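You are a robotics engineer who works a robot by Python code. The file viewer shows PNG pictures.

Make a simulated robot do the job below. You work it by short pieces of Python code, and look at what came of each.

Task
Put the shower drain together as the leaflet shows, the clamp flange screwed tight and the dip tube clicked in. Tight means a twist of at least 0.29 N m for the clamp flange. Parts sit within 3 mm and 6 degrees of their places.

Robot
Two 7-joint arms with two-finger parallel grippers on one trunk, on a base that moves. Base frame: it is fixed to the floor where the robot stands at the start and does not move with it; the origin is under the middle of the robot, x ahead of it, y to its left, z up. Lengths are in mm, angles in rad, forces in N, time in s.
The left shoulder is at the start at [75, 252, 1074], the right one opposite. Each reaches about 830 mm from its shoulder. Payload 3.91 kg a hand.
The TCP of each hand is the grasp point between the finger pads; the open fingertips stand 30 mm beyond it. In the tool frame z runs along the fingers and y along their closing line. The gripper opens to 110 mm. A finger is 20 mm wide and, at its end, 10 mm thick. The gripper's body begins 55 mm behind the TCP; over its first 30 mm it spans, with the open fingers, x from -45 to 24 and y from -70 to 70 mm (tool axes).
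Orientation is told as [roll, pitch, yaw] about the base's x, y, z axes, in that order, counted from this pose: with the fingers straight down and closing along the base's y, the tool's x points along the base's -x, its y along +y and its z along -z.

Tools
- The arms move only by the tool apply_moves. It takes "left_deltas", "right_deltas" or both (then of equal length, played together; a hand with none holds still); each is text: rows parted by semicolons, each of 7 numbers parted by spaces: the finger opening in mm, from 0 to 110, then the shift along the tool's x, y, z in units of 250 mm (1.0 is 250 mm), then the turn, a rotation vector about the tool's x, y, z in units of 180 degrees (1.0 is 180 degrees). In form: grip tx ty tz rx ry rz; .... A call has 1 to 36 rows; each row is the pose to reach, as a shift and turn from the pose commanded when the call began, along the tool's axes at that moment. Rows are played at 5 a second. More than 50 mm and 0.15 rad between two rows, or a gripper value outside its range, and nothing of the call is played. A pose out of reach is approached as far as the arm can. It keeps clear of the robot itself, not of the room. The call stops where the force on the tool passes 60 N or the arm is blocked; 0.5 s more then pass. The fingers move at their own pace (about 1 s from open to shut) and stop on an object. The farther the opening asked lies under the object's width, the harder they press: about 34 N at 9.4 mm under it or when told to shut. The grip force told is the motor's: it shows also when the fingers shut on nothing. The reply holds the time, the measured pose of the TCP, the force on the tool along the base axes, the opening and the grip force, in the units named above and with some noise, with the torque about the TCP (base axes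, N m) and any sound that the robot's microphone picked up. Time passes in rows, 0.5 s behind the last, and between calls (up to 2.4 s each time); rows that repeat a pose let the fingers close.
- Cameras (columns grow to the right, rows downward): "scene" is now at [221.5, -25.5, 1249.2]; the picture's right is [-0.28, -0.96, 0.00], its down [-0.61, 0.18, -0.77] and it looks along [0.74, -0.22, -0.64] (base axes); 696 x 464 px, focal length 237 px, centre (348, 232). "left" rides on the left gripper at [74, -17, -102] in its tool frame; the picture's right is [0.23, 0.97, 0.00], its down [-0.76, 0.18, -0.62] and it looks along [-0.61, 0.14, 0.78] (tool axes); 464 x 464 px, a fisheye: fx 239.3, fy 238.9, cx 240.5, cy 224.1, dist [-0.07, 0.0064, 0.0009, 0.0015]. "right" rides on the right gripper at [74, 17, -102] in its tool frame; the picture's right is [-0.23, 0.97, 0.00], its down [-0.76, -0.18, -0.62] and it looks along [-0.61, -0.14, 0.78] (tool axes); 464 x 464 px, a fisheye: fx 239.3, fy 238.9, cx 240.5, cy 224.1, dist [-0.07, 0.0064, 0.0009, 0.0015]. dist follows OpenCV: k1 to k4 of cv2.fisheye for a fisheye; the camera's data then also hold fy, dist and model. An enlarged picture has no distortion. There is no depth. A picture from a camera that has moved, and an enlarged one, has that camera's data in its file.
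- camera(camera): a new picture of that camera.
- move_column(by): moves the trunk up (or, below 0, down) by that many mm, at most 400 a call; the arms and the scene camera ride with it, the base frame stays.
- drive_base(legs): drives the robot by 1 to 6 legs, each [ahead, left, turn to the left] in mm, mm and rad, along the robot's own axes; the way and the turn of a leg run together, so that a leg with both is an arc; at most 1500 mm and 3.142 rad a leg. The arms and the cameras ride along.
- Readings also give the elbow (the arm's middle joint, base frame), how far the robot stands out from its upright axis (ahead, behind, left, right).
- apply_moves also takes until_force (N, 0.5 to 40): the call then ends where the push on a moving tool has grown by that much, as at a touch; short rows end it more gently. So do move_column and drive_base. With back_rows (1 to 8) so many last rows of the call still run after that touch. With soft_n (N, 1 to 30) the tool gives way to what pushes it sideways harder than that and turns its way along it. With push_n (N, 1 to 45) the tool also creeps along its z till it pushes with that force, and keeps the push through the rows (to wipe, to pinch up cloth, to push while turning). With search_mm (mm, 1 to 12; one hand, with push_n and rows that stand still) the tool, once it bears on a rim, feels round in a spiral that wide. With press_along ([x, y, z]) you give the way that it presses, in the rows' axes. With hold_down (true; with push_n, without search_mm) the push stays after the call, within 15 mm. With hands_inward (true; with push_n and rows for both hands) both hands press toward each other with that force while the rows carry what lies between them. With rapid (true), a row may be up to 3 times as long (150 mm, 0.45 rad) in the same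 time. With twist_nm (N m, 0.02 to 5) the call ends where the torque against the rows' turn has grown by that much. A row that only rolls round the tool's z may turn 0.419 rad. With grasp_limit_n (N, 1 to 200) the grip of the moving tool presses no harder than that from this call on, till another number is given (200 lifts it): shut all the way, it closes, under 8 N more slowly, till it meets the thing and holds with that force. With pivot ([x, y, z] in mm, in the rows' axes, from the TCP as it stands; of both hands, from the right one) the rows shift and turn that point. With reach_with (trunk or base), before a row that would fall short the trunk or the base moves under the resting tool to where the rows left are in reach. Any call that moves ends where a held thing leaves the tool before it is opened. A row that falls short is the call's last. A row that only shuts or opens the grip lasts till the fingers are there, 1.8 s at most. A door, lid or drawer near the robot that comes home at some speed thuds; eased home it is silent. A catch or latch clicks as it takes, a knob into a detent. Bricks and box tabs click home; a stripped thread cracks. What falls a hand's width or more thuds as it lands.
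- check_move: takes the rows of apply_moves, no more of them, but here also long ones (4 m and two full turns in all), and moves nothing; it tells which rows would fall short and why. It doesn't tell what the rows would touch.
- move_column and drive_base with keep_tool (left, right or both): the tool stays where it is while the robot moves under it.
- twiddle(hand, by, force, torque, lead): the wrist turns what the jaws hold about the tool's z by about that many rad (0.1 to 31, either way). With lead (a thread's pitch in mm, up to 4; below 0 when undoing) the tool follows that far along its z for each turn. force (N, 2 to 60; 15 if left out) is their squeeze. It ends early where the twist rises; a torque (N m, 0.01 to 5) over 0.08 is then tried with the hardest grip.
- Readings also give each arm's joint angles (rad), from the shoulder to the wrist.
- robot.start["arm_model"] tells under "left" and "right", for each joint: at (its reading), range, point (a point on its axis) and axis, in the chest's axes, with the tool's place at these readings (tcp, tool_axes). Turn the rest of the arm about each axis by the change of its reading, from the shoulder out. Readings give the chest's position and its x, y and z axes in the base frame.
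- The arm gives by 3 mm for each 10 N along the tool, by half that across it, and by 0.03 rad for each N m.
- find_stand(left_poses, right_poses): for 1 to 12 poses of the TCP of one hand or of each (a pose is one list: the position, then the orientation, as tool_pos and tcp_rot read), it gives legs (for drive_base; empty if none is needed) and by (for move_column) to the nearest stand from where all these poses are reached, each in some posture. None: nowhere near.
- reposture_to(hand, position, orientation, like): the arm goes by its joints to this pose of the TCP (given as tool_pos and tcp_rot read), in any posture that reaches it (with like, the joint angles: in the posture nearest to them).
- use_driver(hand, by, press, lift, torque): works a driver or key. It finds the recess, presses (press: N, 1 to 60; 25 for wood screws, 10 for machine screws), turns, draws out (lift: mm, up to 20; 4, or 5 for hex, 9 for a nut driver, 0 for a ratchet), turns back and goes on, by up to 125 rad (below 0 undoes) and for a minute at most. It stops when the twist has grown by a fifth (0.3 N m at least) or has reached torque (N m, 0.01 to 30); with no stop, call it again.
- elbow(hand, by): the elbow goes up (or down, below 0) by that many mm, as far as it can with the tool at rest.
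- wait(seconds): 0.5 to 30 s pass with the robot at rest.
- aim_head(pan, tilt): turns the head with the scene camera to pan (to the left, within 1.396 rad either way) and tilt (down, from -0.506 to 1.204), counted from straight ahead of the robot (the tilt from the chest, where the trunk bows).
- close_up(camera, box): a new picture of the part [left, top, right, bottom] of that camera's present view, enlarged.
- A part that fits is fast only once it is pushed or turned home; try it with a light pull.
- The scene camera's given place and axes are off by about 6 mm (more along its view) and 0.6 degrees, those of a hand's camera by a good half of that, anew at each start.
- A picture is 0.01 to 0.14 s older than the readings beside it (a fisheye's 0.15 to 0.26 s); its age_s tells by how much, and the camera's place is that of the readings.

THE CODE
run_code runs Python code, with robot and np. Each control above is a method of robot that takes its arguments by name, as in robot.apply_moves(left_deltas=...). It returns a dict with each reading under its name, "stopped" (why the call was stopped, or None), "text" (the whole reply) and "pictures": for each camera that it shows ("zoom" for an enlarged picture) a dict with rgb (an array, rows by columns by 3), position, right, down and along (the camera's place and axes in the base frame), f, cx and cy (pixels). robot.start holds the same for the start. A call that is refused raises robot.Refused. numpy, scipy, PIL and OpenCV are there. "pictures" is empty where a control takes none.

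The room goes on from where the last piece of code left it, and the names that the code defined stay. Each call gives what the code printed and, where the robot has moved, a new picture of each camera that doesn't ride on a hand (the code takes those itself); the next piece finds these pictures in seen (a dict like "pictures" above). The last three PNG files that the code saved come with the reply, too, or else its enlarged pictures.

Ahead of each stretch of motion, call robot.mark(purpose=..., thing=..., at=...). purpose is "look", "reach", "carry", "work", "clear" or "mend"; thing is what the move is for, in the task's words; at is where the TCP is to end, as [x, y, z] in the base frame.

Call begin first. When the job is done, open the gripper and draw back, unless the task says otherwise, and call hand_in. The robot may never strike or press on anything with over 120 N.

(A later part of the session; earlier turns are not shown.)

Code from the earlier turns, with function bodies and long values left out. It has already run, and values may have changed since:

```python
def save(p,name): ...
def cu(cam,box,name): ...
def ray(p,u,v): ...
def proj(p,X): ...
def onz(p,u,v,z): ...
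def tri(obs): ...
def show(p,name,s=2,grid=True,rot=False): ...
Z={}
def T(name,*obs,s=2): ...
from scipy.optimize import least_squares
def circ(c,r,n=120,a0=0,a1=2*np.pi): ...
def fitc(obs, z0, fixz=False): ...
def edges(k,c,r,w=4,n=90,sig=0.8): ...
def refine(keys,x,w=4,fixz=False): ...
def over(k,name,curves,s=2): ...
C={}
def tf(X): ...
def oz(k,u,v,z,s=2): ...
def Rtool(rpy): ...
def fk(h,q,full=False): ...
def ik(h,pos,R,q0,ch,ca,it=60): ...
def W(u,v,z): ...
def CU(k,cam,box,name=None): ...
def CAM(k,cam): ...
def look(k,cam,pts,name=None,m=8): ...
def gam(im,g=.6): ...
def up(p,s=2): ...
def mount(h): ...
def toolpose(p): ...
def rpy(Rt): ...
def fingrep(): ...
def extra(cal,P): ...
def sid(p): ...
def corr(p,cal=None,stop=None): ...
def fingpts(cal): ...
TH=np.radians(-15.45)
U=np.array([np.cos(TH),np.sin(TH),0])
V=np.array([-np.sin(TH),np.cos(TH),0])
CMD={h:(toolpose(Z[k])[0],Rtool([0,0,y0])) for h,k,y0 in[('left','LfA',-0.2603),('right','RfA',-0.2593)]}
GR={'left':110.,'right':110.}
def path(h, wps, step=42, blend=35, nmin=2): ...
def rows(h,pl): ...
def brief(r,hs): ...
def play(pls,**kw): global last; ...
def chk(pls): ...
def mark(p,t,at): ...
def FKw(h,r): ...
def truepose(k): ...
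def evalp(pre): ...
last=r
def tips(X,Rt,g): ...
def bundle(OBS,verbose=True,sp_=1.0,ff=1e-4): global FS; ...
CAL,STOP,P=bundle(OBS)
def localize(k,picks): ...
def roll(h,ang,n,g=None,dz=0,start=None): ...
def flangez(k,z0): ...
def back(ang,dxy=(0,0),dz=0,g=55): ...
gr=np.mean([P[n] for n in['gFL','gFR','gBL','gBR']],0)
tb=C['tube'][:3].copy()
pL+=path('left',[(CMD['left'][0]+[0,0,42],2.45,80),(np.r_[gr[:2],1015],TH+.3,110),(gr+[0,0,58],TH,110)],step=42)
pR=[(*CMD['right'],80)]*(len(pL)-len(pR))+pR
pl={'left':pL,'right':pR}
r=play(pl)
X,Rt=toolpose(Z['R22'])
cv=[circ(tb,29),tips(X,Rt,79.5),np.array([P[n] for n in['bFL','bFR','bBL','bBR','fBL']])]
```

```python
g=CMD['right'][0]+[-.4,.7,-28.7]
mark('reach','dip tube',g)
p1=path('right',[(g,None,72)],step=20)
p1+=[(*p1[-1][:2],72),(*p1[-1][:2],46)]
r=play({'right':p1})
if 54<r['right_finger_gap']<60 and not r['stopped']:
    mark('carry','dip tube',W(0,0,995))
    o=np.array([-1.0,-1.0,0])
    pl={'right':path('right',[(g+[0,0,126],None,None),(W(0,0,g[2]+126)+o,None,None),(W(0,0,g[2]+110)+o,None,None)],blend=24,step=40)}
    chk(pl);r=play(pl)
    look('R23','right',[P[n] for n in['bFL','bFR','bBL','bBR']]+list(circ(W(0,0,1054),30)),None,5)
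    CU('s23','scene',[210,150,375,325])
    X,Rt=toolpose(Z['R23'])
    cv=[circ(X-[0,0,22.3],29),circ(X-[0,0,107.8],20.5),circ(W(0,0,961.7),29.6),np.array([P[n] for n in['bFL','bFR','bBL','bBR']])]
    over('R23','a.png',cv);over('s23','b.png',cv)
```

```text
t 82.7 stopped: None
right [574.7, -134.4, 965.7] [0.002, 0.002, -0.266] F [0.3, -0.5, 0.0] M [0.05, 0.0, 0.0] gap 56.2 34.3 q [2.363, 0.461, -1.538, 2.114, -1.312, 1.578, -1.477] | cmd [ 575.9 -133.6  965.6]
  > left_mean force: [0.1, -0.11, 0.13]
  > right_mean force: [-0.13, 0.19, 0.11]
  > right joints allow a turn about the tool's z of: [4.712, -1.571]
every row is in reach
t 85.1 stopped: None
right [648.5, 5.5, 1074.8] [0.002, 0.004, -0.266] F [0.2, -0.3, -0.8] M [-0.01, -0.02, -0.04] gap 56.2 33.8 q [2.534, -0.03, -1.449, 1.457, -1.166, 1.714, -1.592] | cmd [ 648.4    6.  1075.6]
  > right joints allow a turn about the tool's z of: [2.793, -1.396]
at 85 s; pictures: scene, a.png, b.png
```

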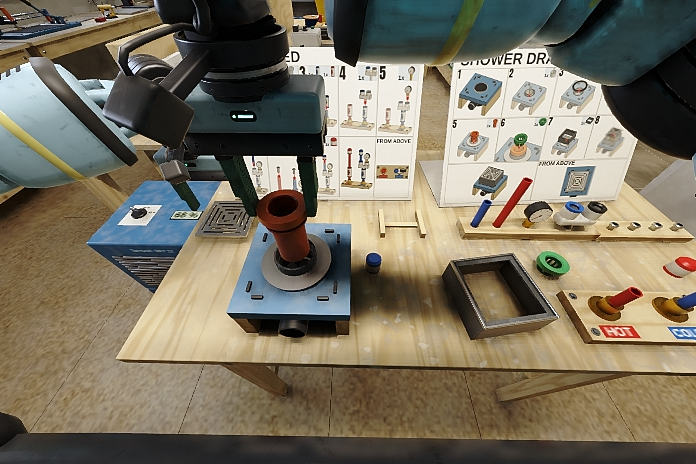

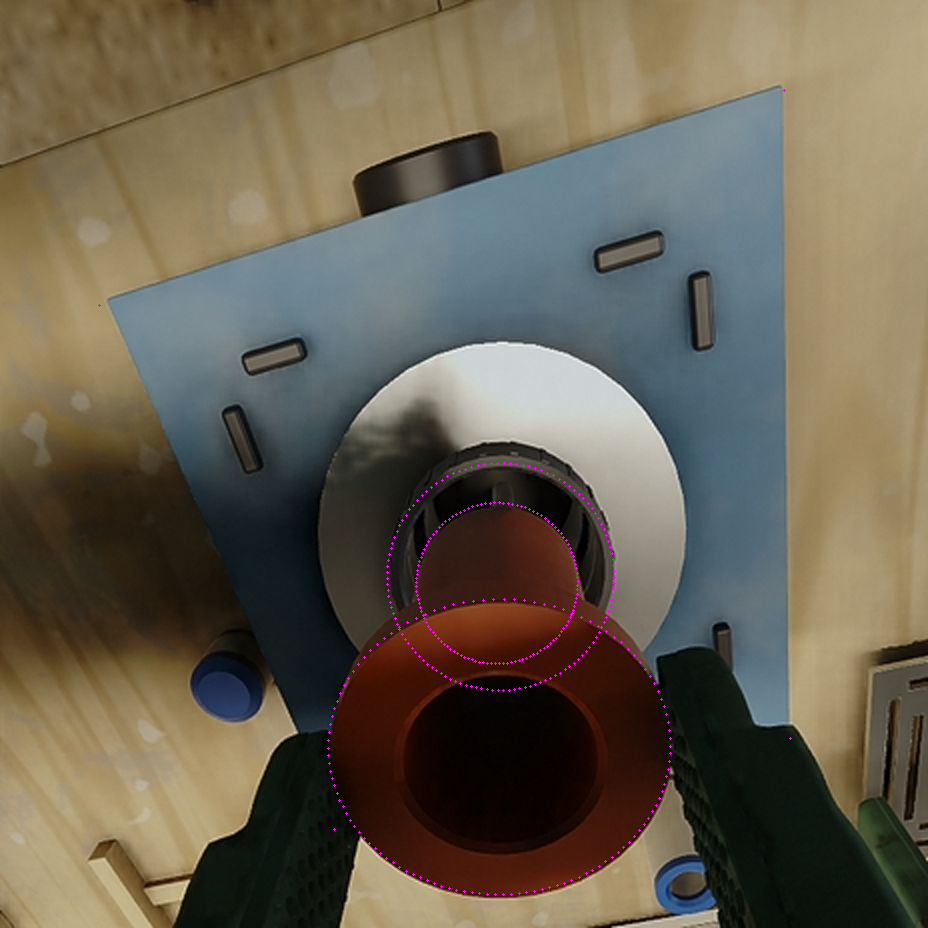

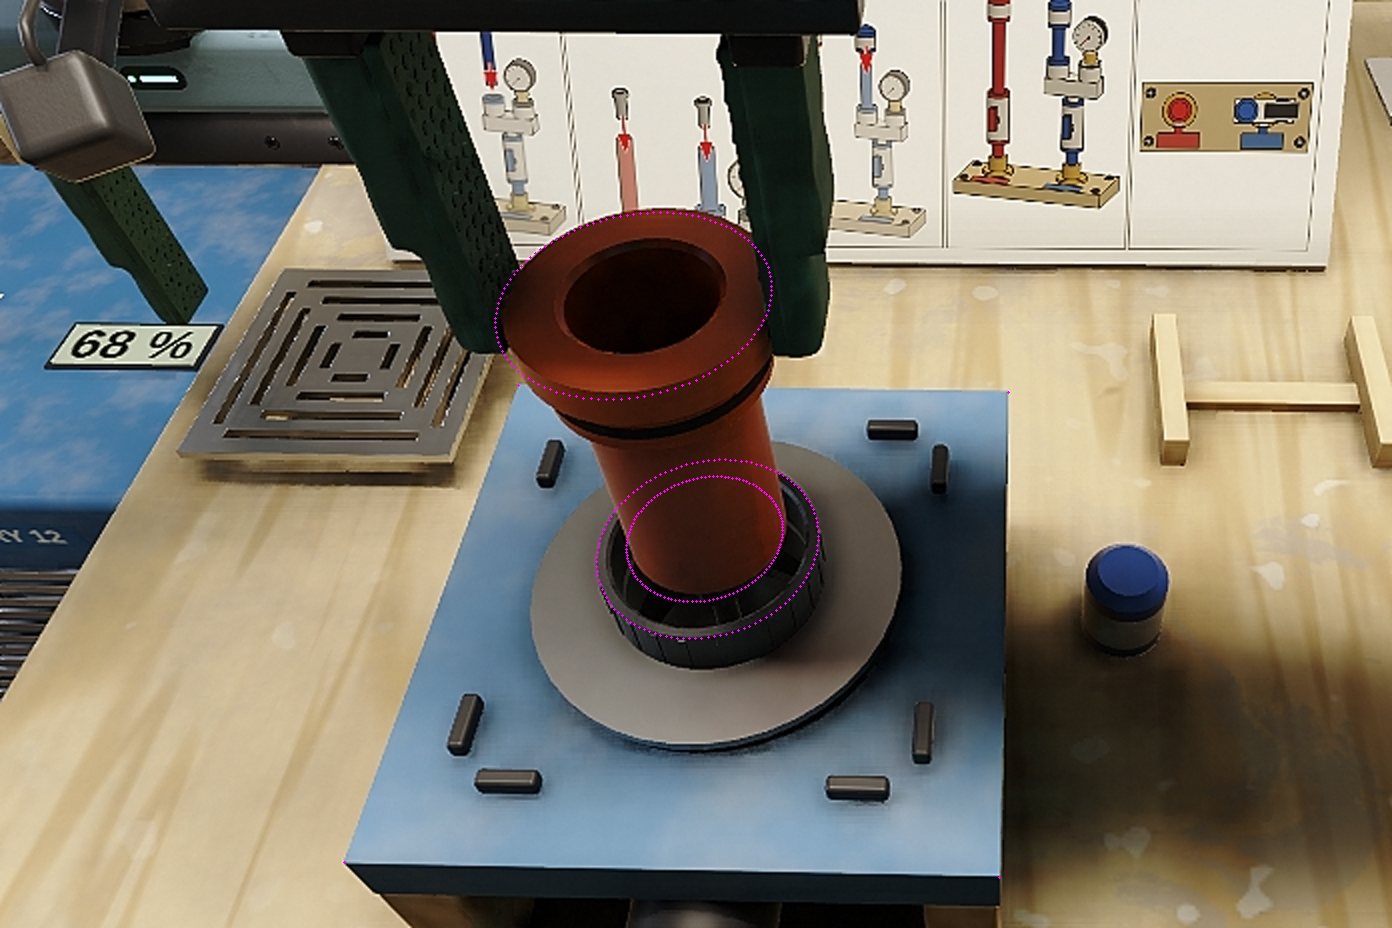

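```python
localize('R23',{'bFR':(107,299),'bFL':(782,85)})
localize('s23',{'bFL':(344,862),'bFR':(1001,876),'bBR':(1008,392),'bBL':(520,385)})
X,Rt=truepose('R23');print(tf(X),rpy(Rt).round(4).tolist())
for k in['R23','s23']: Z[k]['rgb']=gam(Z[k]['rgb'],.55)
x,e=refine(['R23','s23'],np.r_[X-[0,0,22.3],28.8],3);print('head',tf(x),x[3],e)
xf,e=fitc([('R23',[(499,503),(450,521),(550,521)]),('s23',[(697,595),(645,578),(755,576)])],968);print('foot',tf(xf),xf[3],e)
xd,e=refine(['R23','s23'],np.r_[W(0,0,945.7),51.1],3);print('disc',tf(xd),xd[3],e)
cv=[circ(x[:3],x[3]),circ(x[:3]-[0,0,85.7],20.3),circ(W(0,0,961.7),29.6),tips(X,Rt,55.5)]
over('R23','a.png',cv);over('s23','b.png',cv)
```

```text
loc R23 [-0.5  2.8 -2.  -0.3 -0.7  0.2] res [-0.8  0.1  0.6  0.3]
loc s23 [-0.2  0.1  0.   0.4 -0.1 -0.1] res [ 0.5  0.  -0.4  0.3  0.3 -0.2 -0.6 -0.1]
[  -1.2   -1.3 1078.9] [0.0031, 0.0007, -0.2666]
head [   0.1   -1.4 1055.8] 29.353463523405136 0.1563858466456472
foot [ -0.1  -0.7 967.6] 20.397584890132297 0.06679349672338859
disc [ -0.5  -0.1 946.9] 50.80221631662575 0.1160861138965509
at 85 s; pictures: a.png, b.png
```

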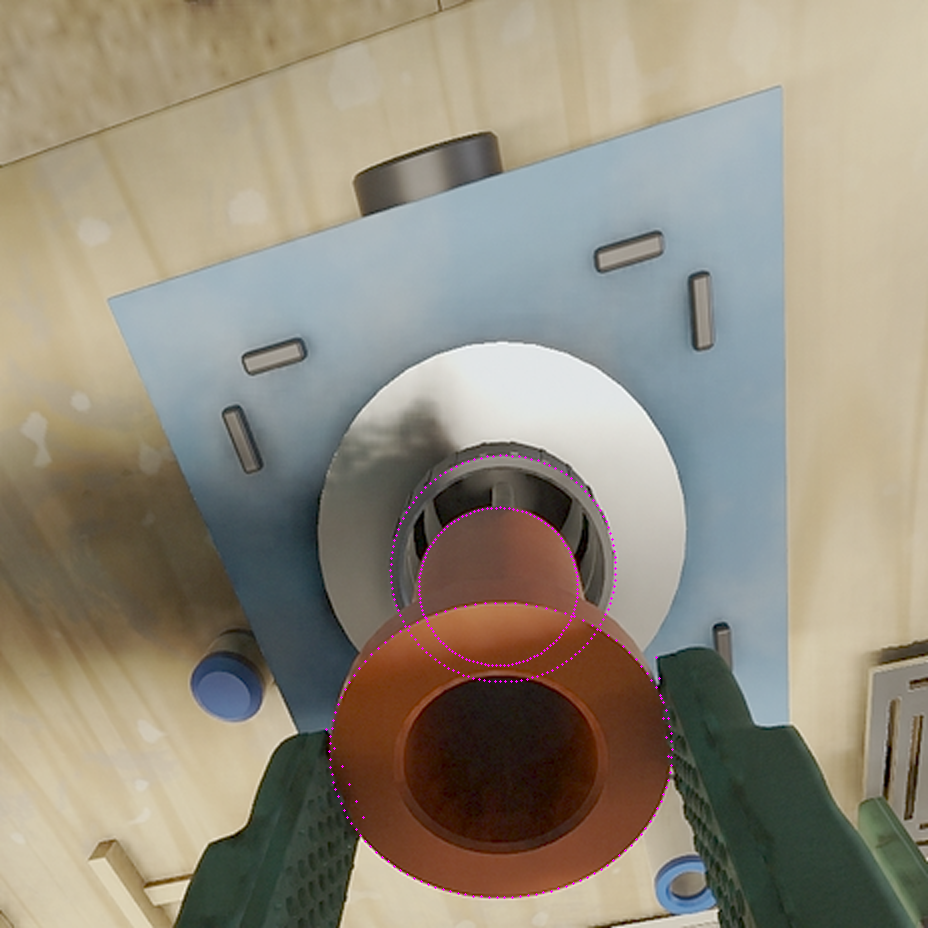

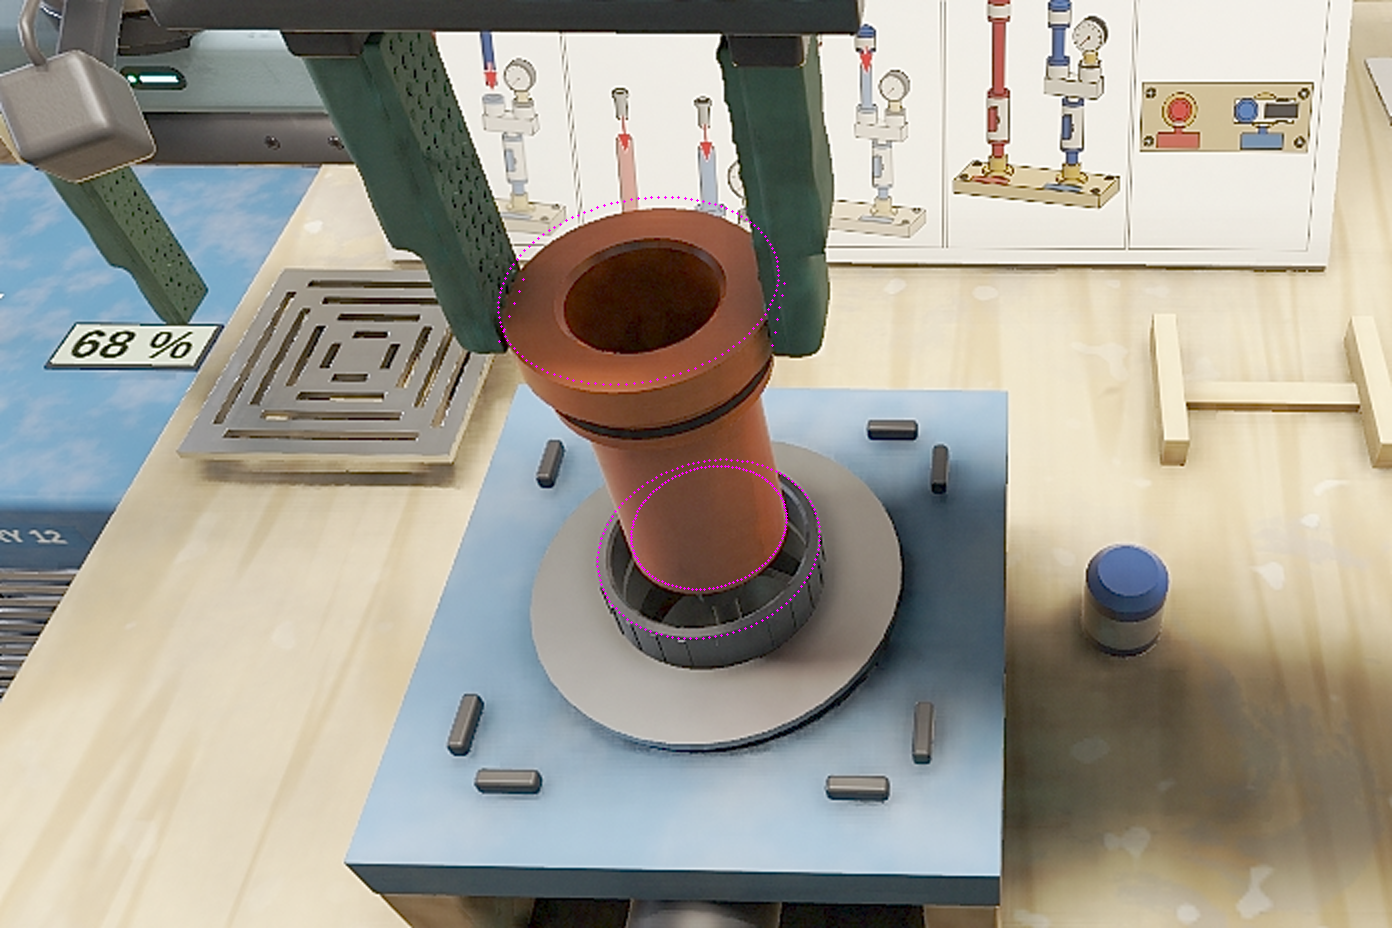

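```python
c0=CMD['right'][0].copy();Rc=CMD['right'][1].copy();t1=c0+U*.2+V*.9
print(FKw('right',last))
mark('carry','dip tube',t1-[0,0,82])
pl=path('right',[(t1-[0,0,10],None,None),(t1-[0,0,60],None,None)],step=12)+[(t1-[0,0,d],Rc,46) for d in np.arange(63,85,3)]
r=play({'right':pl},until_force=6);print(FKw('right',r))
CU('s24','scene',[220,195,365,325]);Z['s24']['rgb']=gam(Z['s24']['rgb'],.6)
over('s24','a.png',[circ(W(0,0,971.7),29),circ(W(0,0,961.7),29.6)])
```

```text
(array([ 647.3,    5.4, 1075.4]), array([ 0. ,  0. , -0.3]))
t 89.9 stopped: stopped in row 15 (right hand): the force on the tool changed by as much as was asked; the commanded pose now lies on the row's line, as far along as the tool got
right [648.7, 7.5, 994.8] [0.002, 0.002, -0.268] F [-1.4, -1.2, -3.2] M [0.03, -0.02, -0.04] gap 56.2 34.4 q [2.41, -0.014, -1.538, 1.578, -1.281, 1.595, -1.534] | cmd [648.7   7.5 994.8]
  > right joints allow a turn about the tool's z of: [4.014, -1.396]
  > heard: snap
  > stopped in row 15 (right hand): the force on the tool changed by as much as was asked; the commanded pose now lies on the row's line, as far along as the tool got
(array([647.1,   6.6, 995. ]), array([ 0. ,  0. , -0.3]))
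at 90 s; pictures: scene, a.png
```

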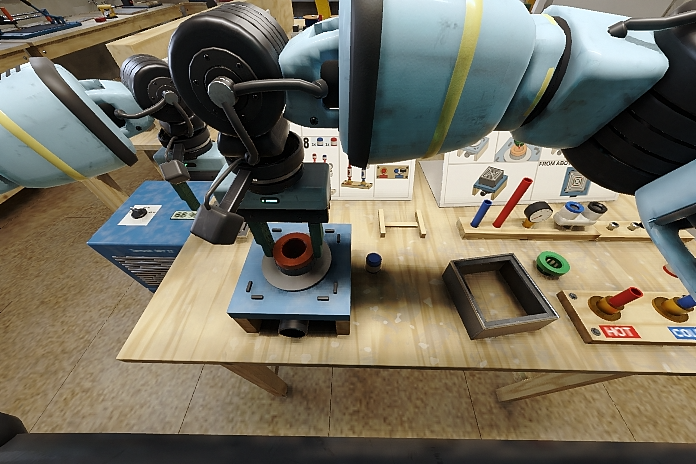

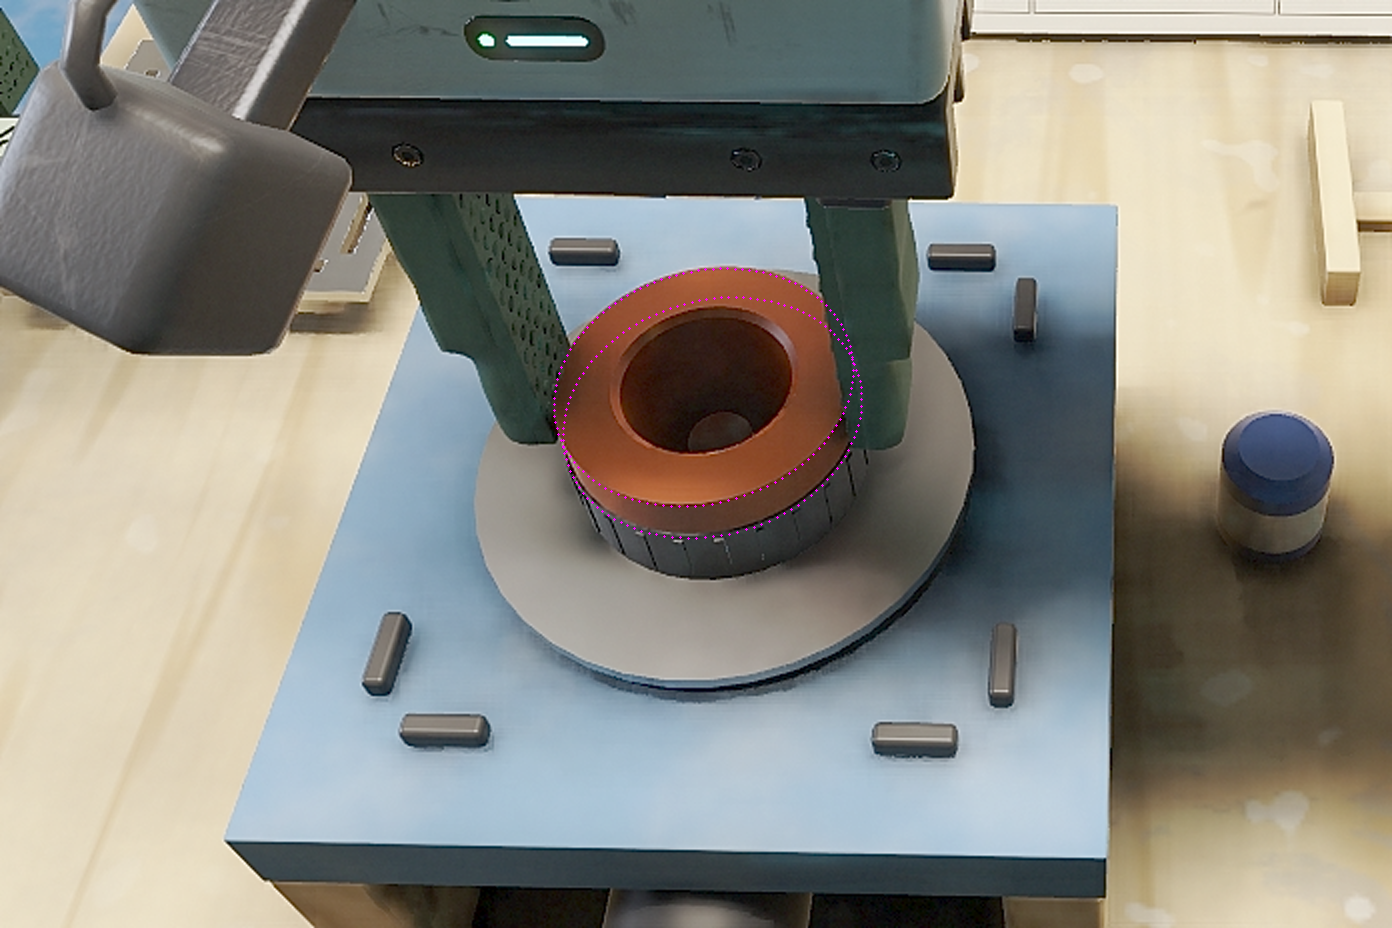

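```python
CMD['right']=(np.r_[t1[:2],995.5],Rc);c0=CMD['right'][0].copy()
mark('work','dip tube',c0)
r=play({'right':[(c0-[0,0,d],Rc,46) for d in(3,6,6,6)]});print(FKw('right',r))
r=play({'right':[(c0-[0,0,d],Rc,46) for d in(3,-.4,-.4,-.4)]});print(FKw('right',r))
```

```text
t 90.7 stopped: None
right [648.7, 7.5, 994.8] [0.002, 0.002, -0.268] F [-0.1, -1.3, 10.7] M [-0.05, 0.09, -0.01] gap 56.2 34.5 q [2.409, -0.014, -1.536, 1.576, -1.283, 1.597, -1.536] | cmd [648.8   6.8 989.5]
  > left_mean force: [0.0, -0.32, -0.03]
  > right_mean force: [0.65, -0.78, 10.5]
  > right joints allow a turn about the tool's z of: [4.189, -1.396]
(array([647.9,   6.4, 995.8]), array([ 0. ,  0. , -0.3]))
t 91.6 stopped: None
right [648.7, 7.5, 994.8] [0.002, 0.002, -0.268] F [0.0, 0.0, -2.9] M [-0.05, -0.04, -0.06] gap 56.2 34.5 q [2.41, -0.014, -1.536, 1.578, -1.281, 1.597, -1.534] | cmd [648.8   6.8 995.9]
  > left_mean force: [-0.27, -0.13, 0.2]
  > right_mean force: [-1.37, -0.93, -2.87]
  > right joints allow a turn about the tool's z of: [4.014, -1.396]
(array([647. ,   6.6, 995.7]), array([ 0. ,  0. , -0.3]))
at 92 s; pictures: scene
```

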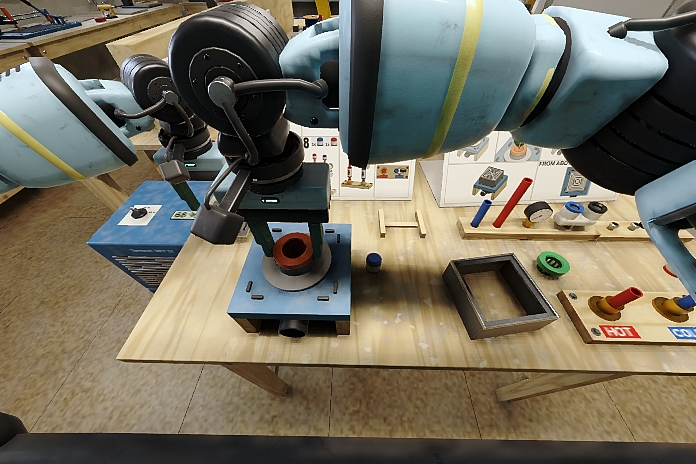

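```python
sr=C['strainer'][:3].copy();print(tf(sr))
CAM('sA','scene')
print('HOT top',tf(tri([(corr(Z['S0']),513,235),(corr(Z['sA']),635,291)])[0]))
mark('clear','dip tube',sr+[0,0,52])
pl=[(*CMD['right'],74)];GR['right']=74
pl+=path('right',[(CMD['right'][0]+[0,0,40],None,74),(np.r_[sr[:2],1025],TH,68),(sr+[0,0,52],TH,68)],step=45)
chk({'right':pl});r=play({'right':pl})
look('R25','right',circ(sr,48),None,3)
CU('s25','scene',[495,215,615,305])
X,Rt=toolpose(Z['R25']);print(X,rpy(Rt).round(4).tolist())
cv=[circ(sr,23.5),tips(X,Rt,67.5),np.array([P[n] for n in['fBR','bolt1']])]
over('R25','a.png',cv);over('s25','b.png',cv)
over('frame','c.png',[circ(sr,23.5),circ(sr-[0,0,8],23.5),circ(np.r_[sr[:2],859],15.5)])
print(refine(['R25'],np.r_[sr,23.5],10,True))
```

```text
[  44.8 -440.9  883.7]
HOT top [ -35.  -477.5  931.1]
every row is in reach
t 95.4 stopped: None
right [575.2, -429.3, 933.0] [-0.001, 0.007, -0.267] F [-0.1, -0.2, -0.5] M [0.03, -0.02, -0.01] gap 68.6 0.0 q [2.229, 1.192, -1.536, 1.998, -1.477, 1.681, -2.323] | cmd [ 575.1 -429.9  935.7]
  > right joints allow a turn about the tool's z of: [5.236, -0.524]
[ 574.4 -428.8  933.9] [-0.0017, 0.0059, -0.2663]
(array([ 572. , -427.8,  883.7,   23. ]), np.float64(0.0211777157068613))
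at 95 s; pictures: scene, a.png, b.png, c.png
```

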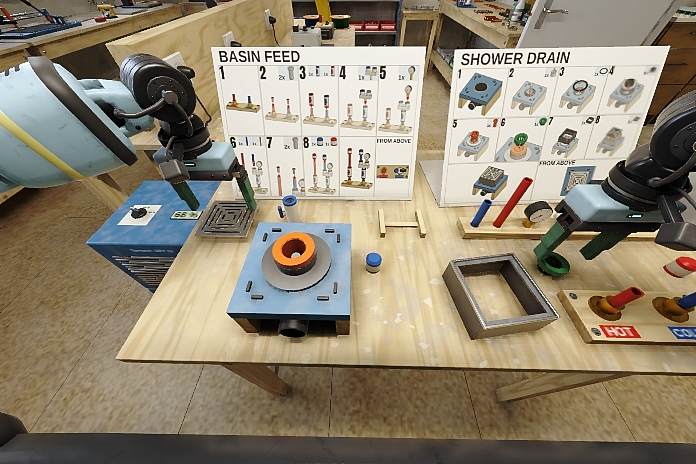

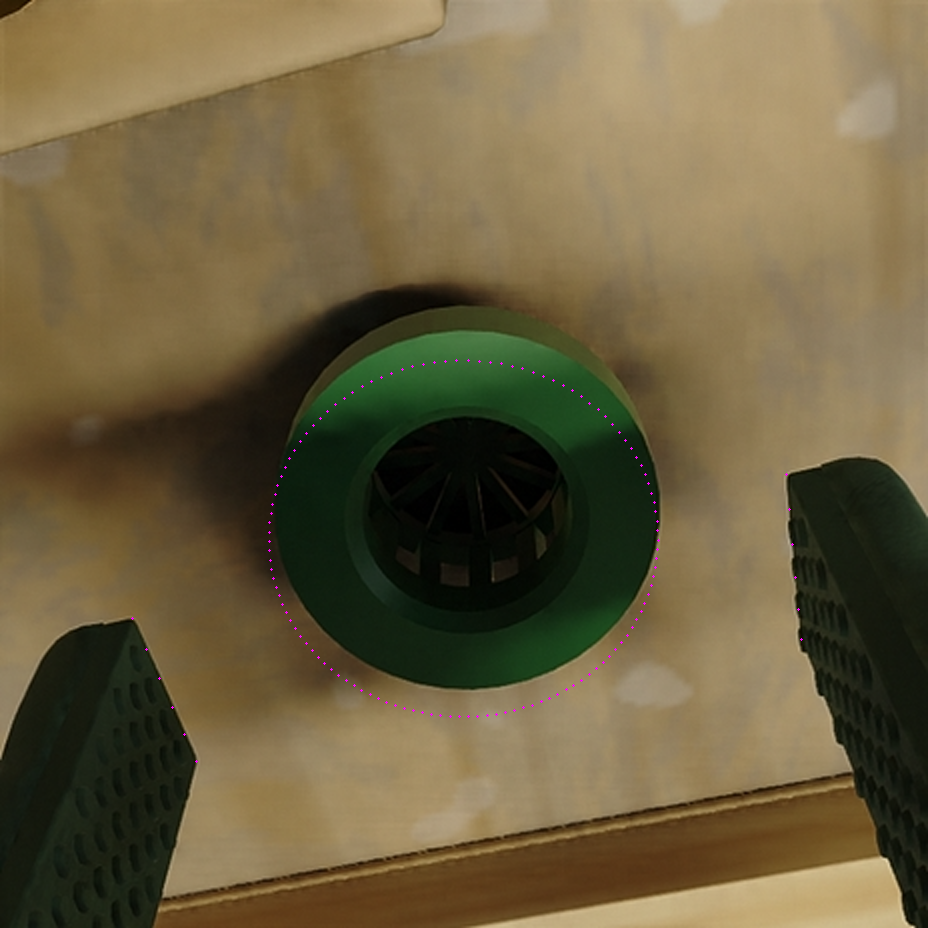

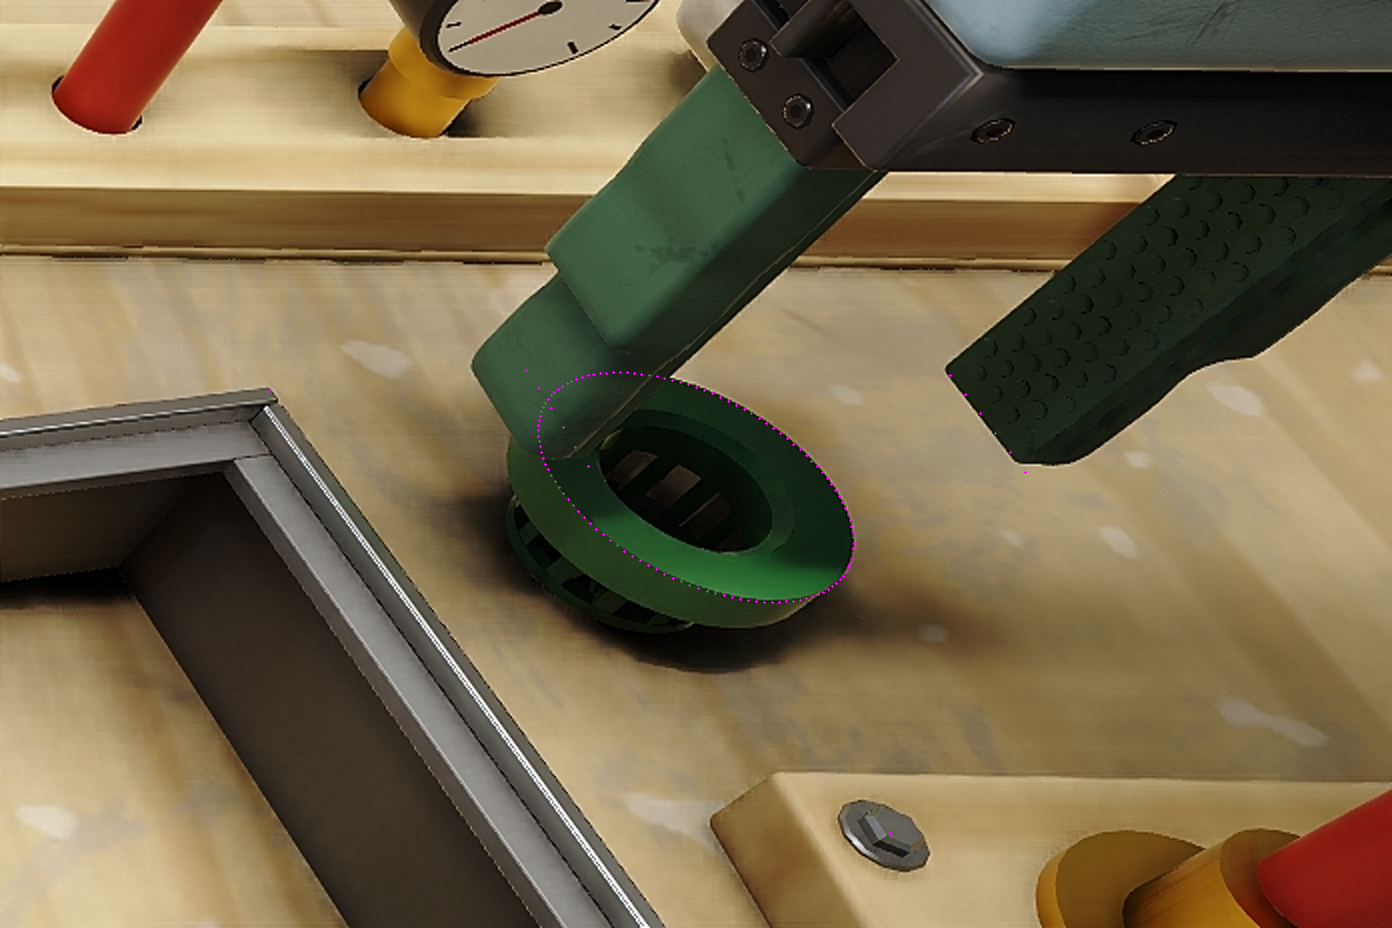

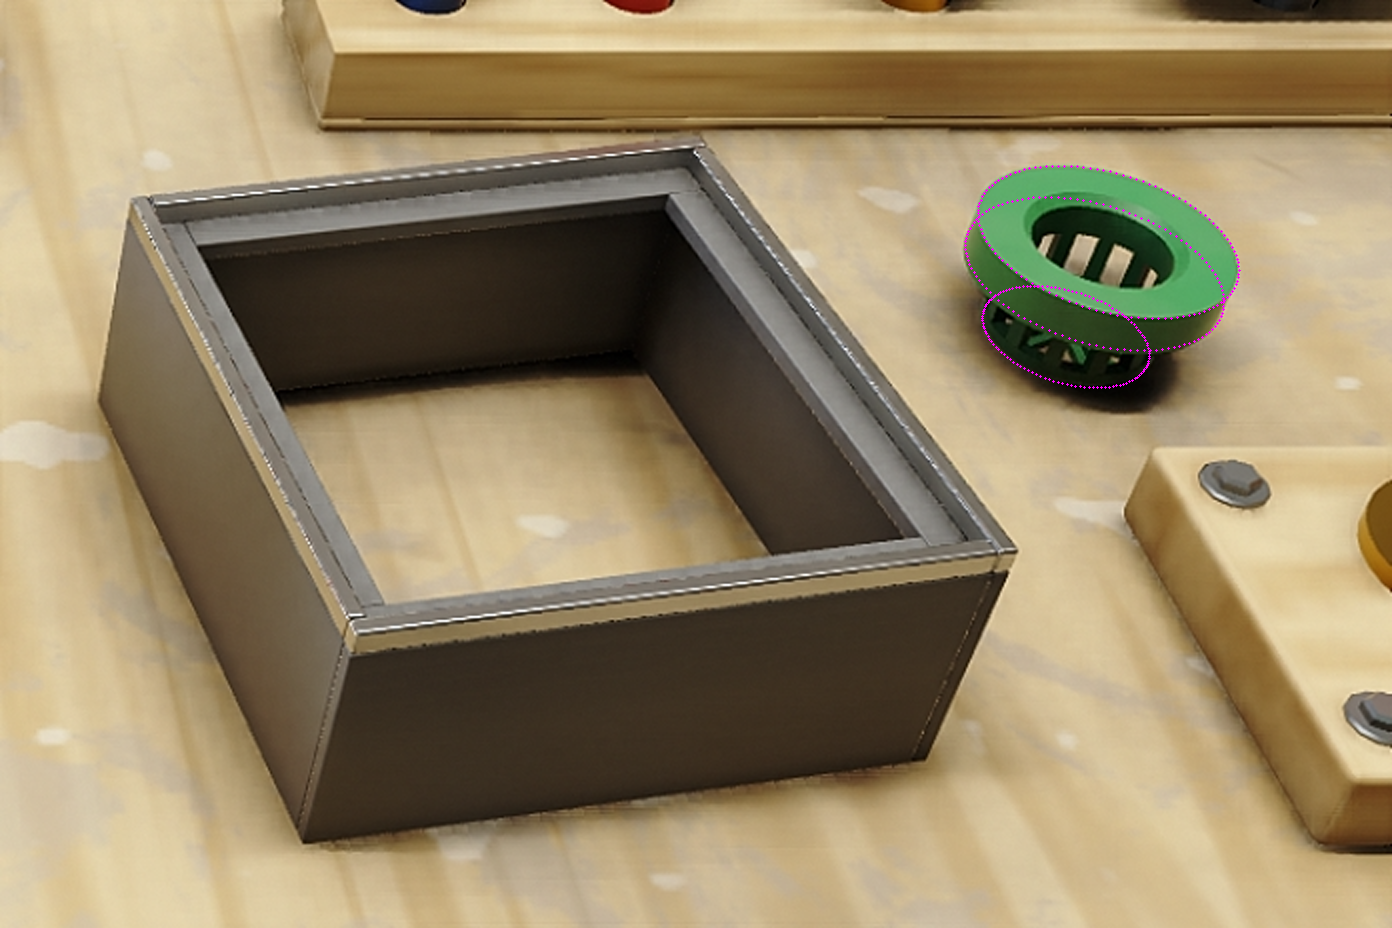

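```python
def handfix(kh,circs=(),pts=(),tipobs=(),gap=110):
    p=Z[kh];s=sid(p);sc=np.array([1,1,1,.001,.001,.001])
    def f(x):
        st_=dict(STOP);st_[s]=x*sc;q=corr(p,None,st_);r=list(x/np.array([1.5,1.5,1.5,1.3,1.3,1.3]))
        for c,E in circs:
            d=[np.linalg.norm(onz(q,u/2-.25,v/2-.25,c[2])[:2]-c[:2])-c[3] for u,v in E];r+=list(np.array(d)/.12/np.sqrt(len(d)))
        for Xp,u,v in pts: r+=list((proj(q,Xp)[0]-[u/2-.25,v/2-.25])/.8)
        X,Rt=toolpose(corr(p,{p['cam']:np.zeros(6)},st_))
        for ks,u,v,sx,sy in tipobs: r+=list((proj(corr(Z[ks]),X+Rt@[sx*9.8,sy*(gap/2+.7),30])[0]-[u/2-.25,v/2-.25])/1.)
        return np.array(r)
    o=least_squares(f,np.zeros(6));STOP[s]=o.x*sc;print('fix',o.x,'cost',o.cost)
    return truepose(kh)
localize('s25',{'fBR':(270,388),'bolt1':(889,831)})
xs,e=refine(['s25','frame','frame2','R4','R1','L3'],np.r_[sr,23.5],2);print(xs,e)
xh,e=refine(['R25'],np.r_[572,-427.8,883.7,23],3,True)
X,Rt=handfix('R25',[(xs,edges('R25',xh[:3],xh[3],2))],tipobs=[('s25',1017,462,1,-1),('s25',945,369,-1,-1)],gap=68.6)
print(X,xs[:3]-X)
```

```text
loc s25 [-0.   0.2 -0.1 -0.2  0.1 -0. ] res [-0.1  0.1  0.1 -0. ]
[ 575.1 -429.9  883.7   23.5] 0.1596769273016251
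fix [-0.5  2.3  2.2 -0.9 -0.   1.5] cost 34.930149970129605
[ 577.  -430.8  933.7] [ -1.9   0.8 -50. ]
at 95 s; pictures: none, as the robot has not moved
```

```python
g=CMD['right'][0]+[-1.8,.8,-27.2]
mark('reach','strainer',g)
p1=path('right',[(g,None,62)],step=20)
p1+=[(*p1[-1][:2],62),(*p1[-1][:2],42)]
r=play({'right':p1})
if 43.5<r['right_finger_gap']<49 and not r['stopped']:
    mark('carry','strainer',W(0,0,1003))
    o=np.array([-.8,-.4,0])
    pl={'right':path('right',[(np.r_[g[:2],1010],None,None),(W(22,-220,1042),None,None),(W(0,0,1042)+o,None,None),(W(0,0,1026)+o,None,None)],blend=35,step=44)}
    chk(pl);r=play(pl)
    look('R26','right',[P[n] for n in['bFL','bFR','bBL','bBR']],None,5)
    CU('s26','scene',[215,185,370,325])
    X,Rt=toolpose(Z['R26'])
    for k in['R26','s26']: Z[k]['rgb']=gam(Z[k]['rgb'],.6)
    cv=[circ(X-[0,0,23.5],23.5),circ(X-[0,0,47.5],15.3),circ(W(0,0,971.7),29),np.array([P[n] for n in['bFL','bFR','bBL','bBR']])]
    over('R26','a.png',cv);over('s26','b.png',cv)
```

```text
t 96.9 stopped: None
right [574.2, -429.1, 905.3] [-0.001, 0.007, -0.269] F [0.1, 0.4, 0.8] M [0.04, 0.02, -0.04] gap 46.0 12.2 q [2.173, 1.201, -1.553, 2.016, -1.524, 1.627, -2.318] | cmd [ 573.3 -429.1  908.5]
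  > left_mean force: [0.18, 0.15, 0.19]
  > right_mean force: [0.04, 0.21, 0.16]
  > right joints allow a turn about the tool's z of: [5.236, -0.698]
every row is in reach
t 100.3 stopped: None
right [648.4, 5.3, 1025.6] [-0.001, 0.002, -0.267] F [-0.3, -0.2, 0.3] M [0.0, 0.03, -0.01] gap 46.0 12.2 q [2.454, -0.021, -1.501, 1.534, -1.236, 1.642, -1.555] | cmd [ 648.6    6.6 1026. ]
  > right joints allow a turn about the tool's z of: [3.665, -1.396]
at 100 s; pictures: scene, a.png, b.png
```

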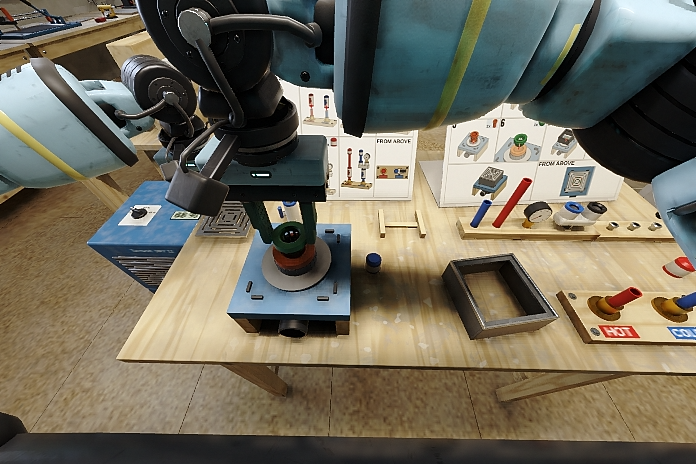

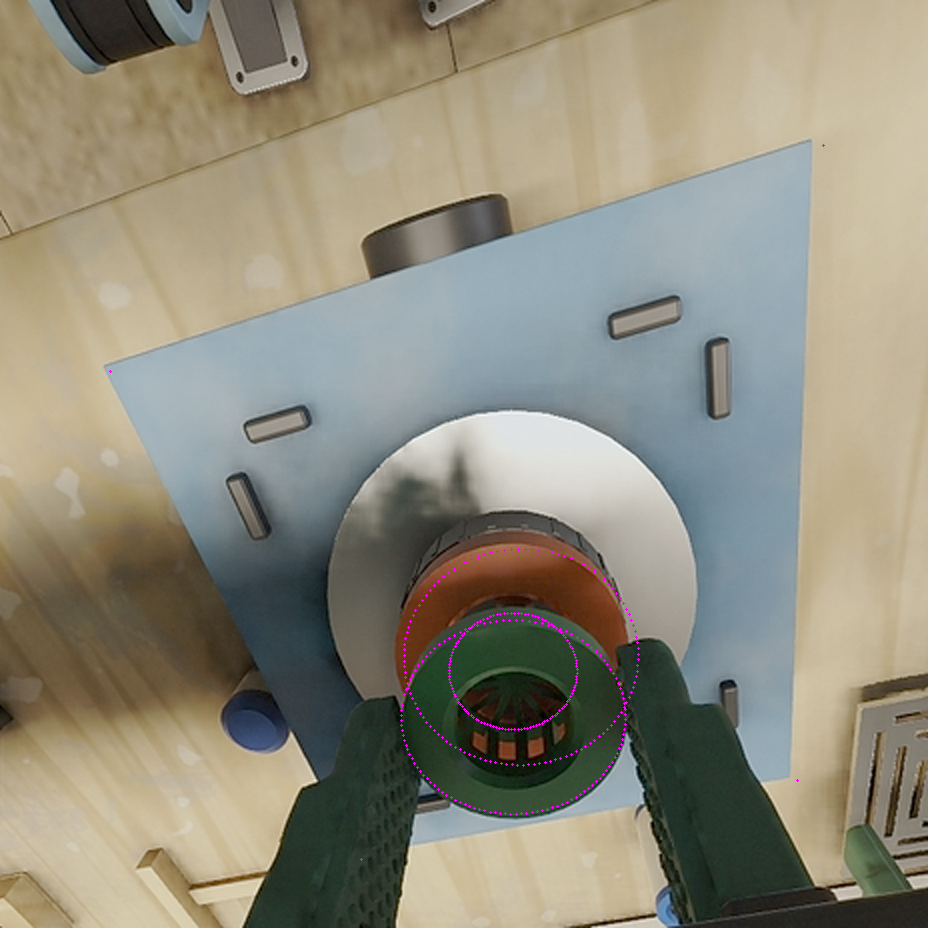

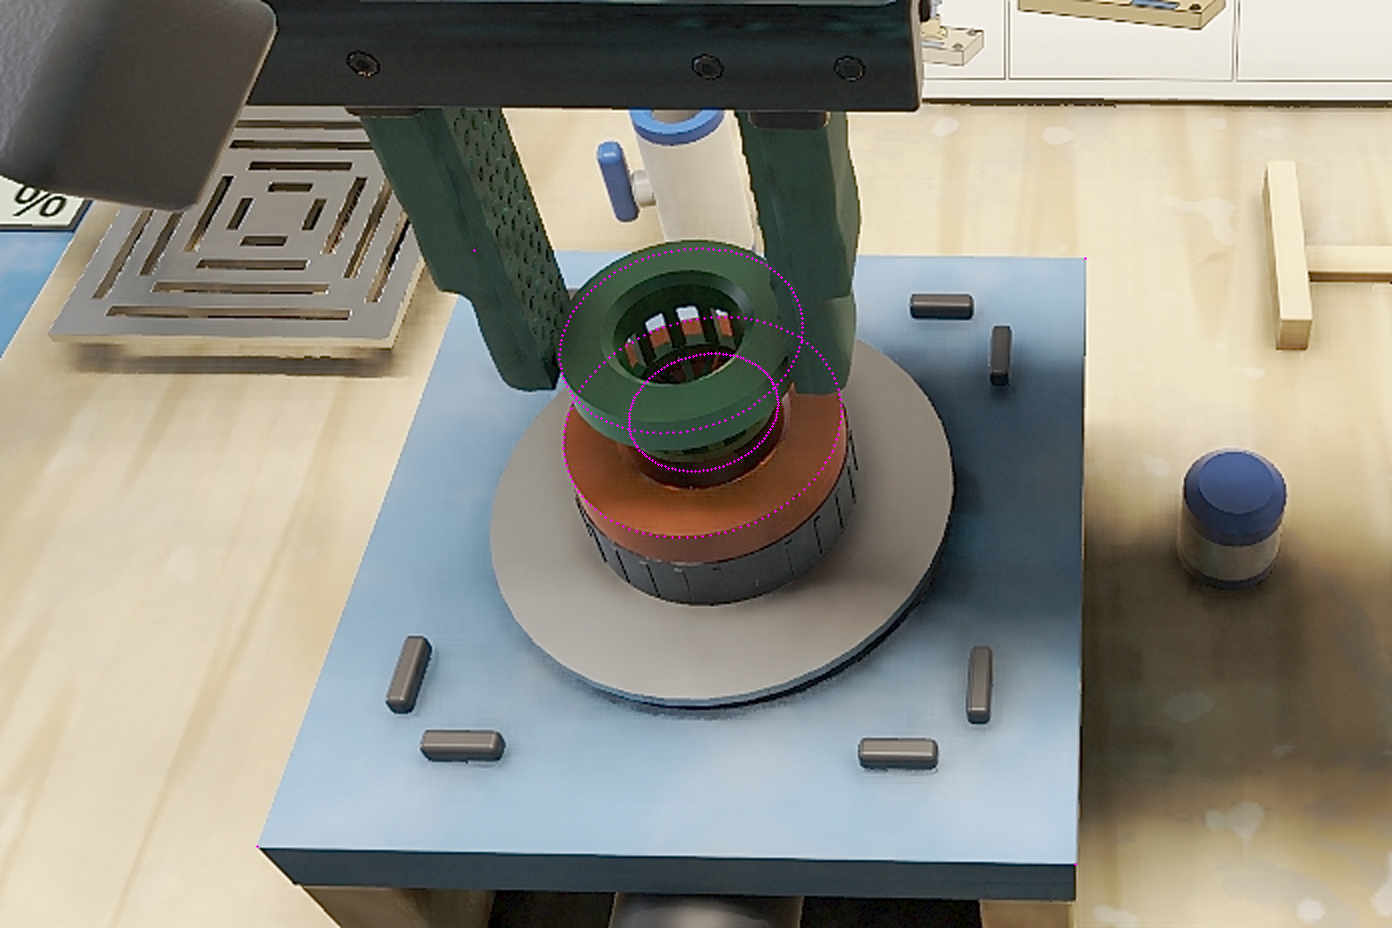

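```python
localize('s26',{'bFL':(258,848),'bFR':(1077,864),'bBR':(1086,259)})
X,Rt=handfix('R26',pts=[(P['bFR'],104,367),(P['bFL'],812,140),(P['bBL'],790,779)],tipobs=[('s26',556,390,1,1),('s26',797,393,1,-1)],gap=46.0)
print(tf(X))
x,e=fitc([('R26',[(514,622),(514,819),(403,725),(626,718)]),('s26',[(698,239),(660,422),(600,263),(760,252),(740,399)])],1003);print(tf(x),x[3],e)
x,e=refine(['R26','s26'],x,2);print('head',tf(x),x[3],e)
y_,e=refine(['R26','s26'],np.r_[W(0,0,971.7),29],2);print('tube',tf(y_),y_[3],e)
cv=[circ(x[:3],x[3]),circ(x[:3]-[0,0,24],15.3),circ(y_[:3],y_[3])]
over('R26','a.png',cv);over('s26','b.png',cv)
```

```text
loc s26 [-0.4 -0.   0.3  0.2  0.3  0.7] res [ 0.1 -0.3 -0.3  0.4  0.1 -0.1]
fix [1.4 1.  0.  0.3 0.6 0.6] cost 6.56615748629572
[  -1.    -0.2 1026.2]
[  -0.5    0.1 1003.8] 23.750671925472204 0.2771753995105229
head [  -0.2   -0.2 1003.2] 23.516987331426982 0.159034801944147
tube [ -1.3  -0.4 974.2] 28.686301844576963 0.17084485070946376
at 100 s; pictures: a.png, b.png
```

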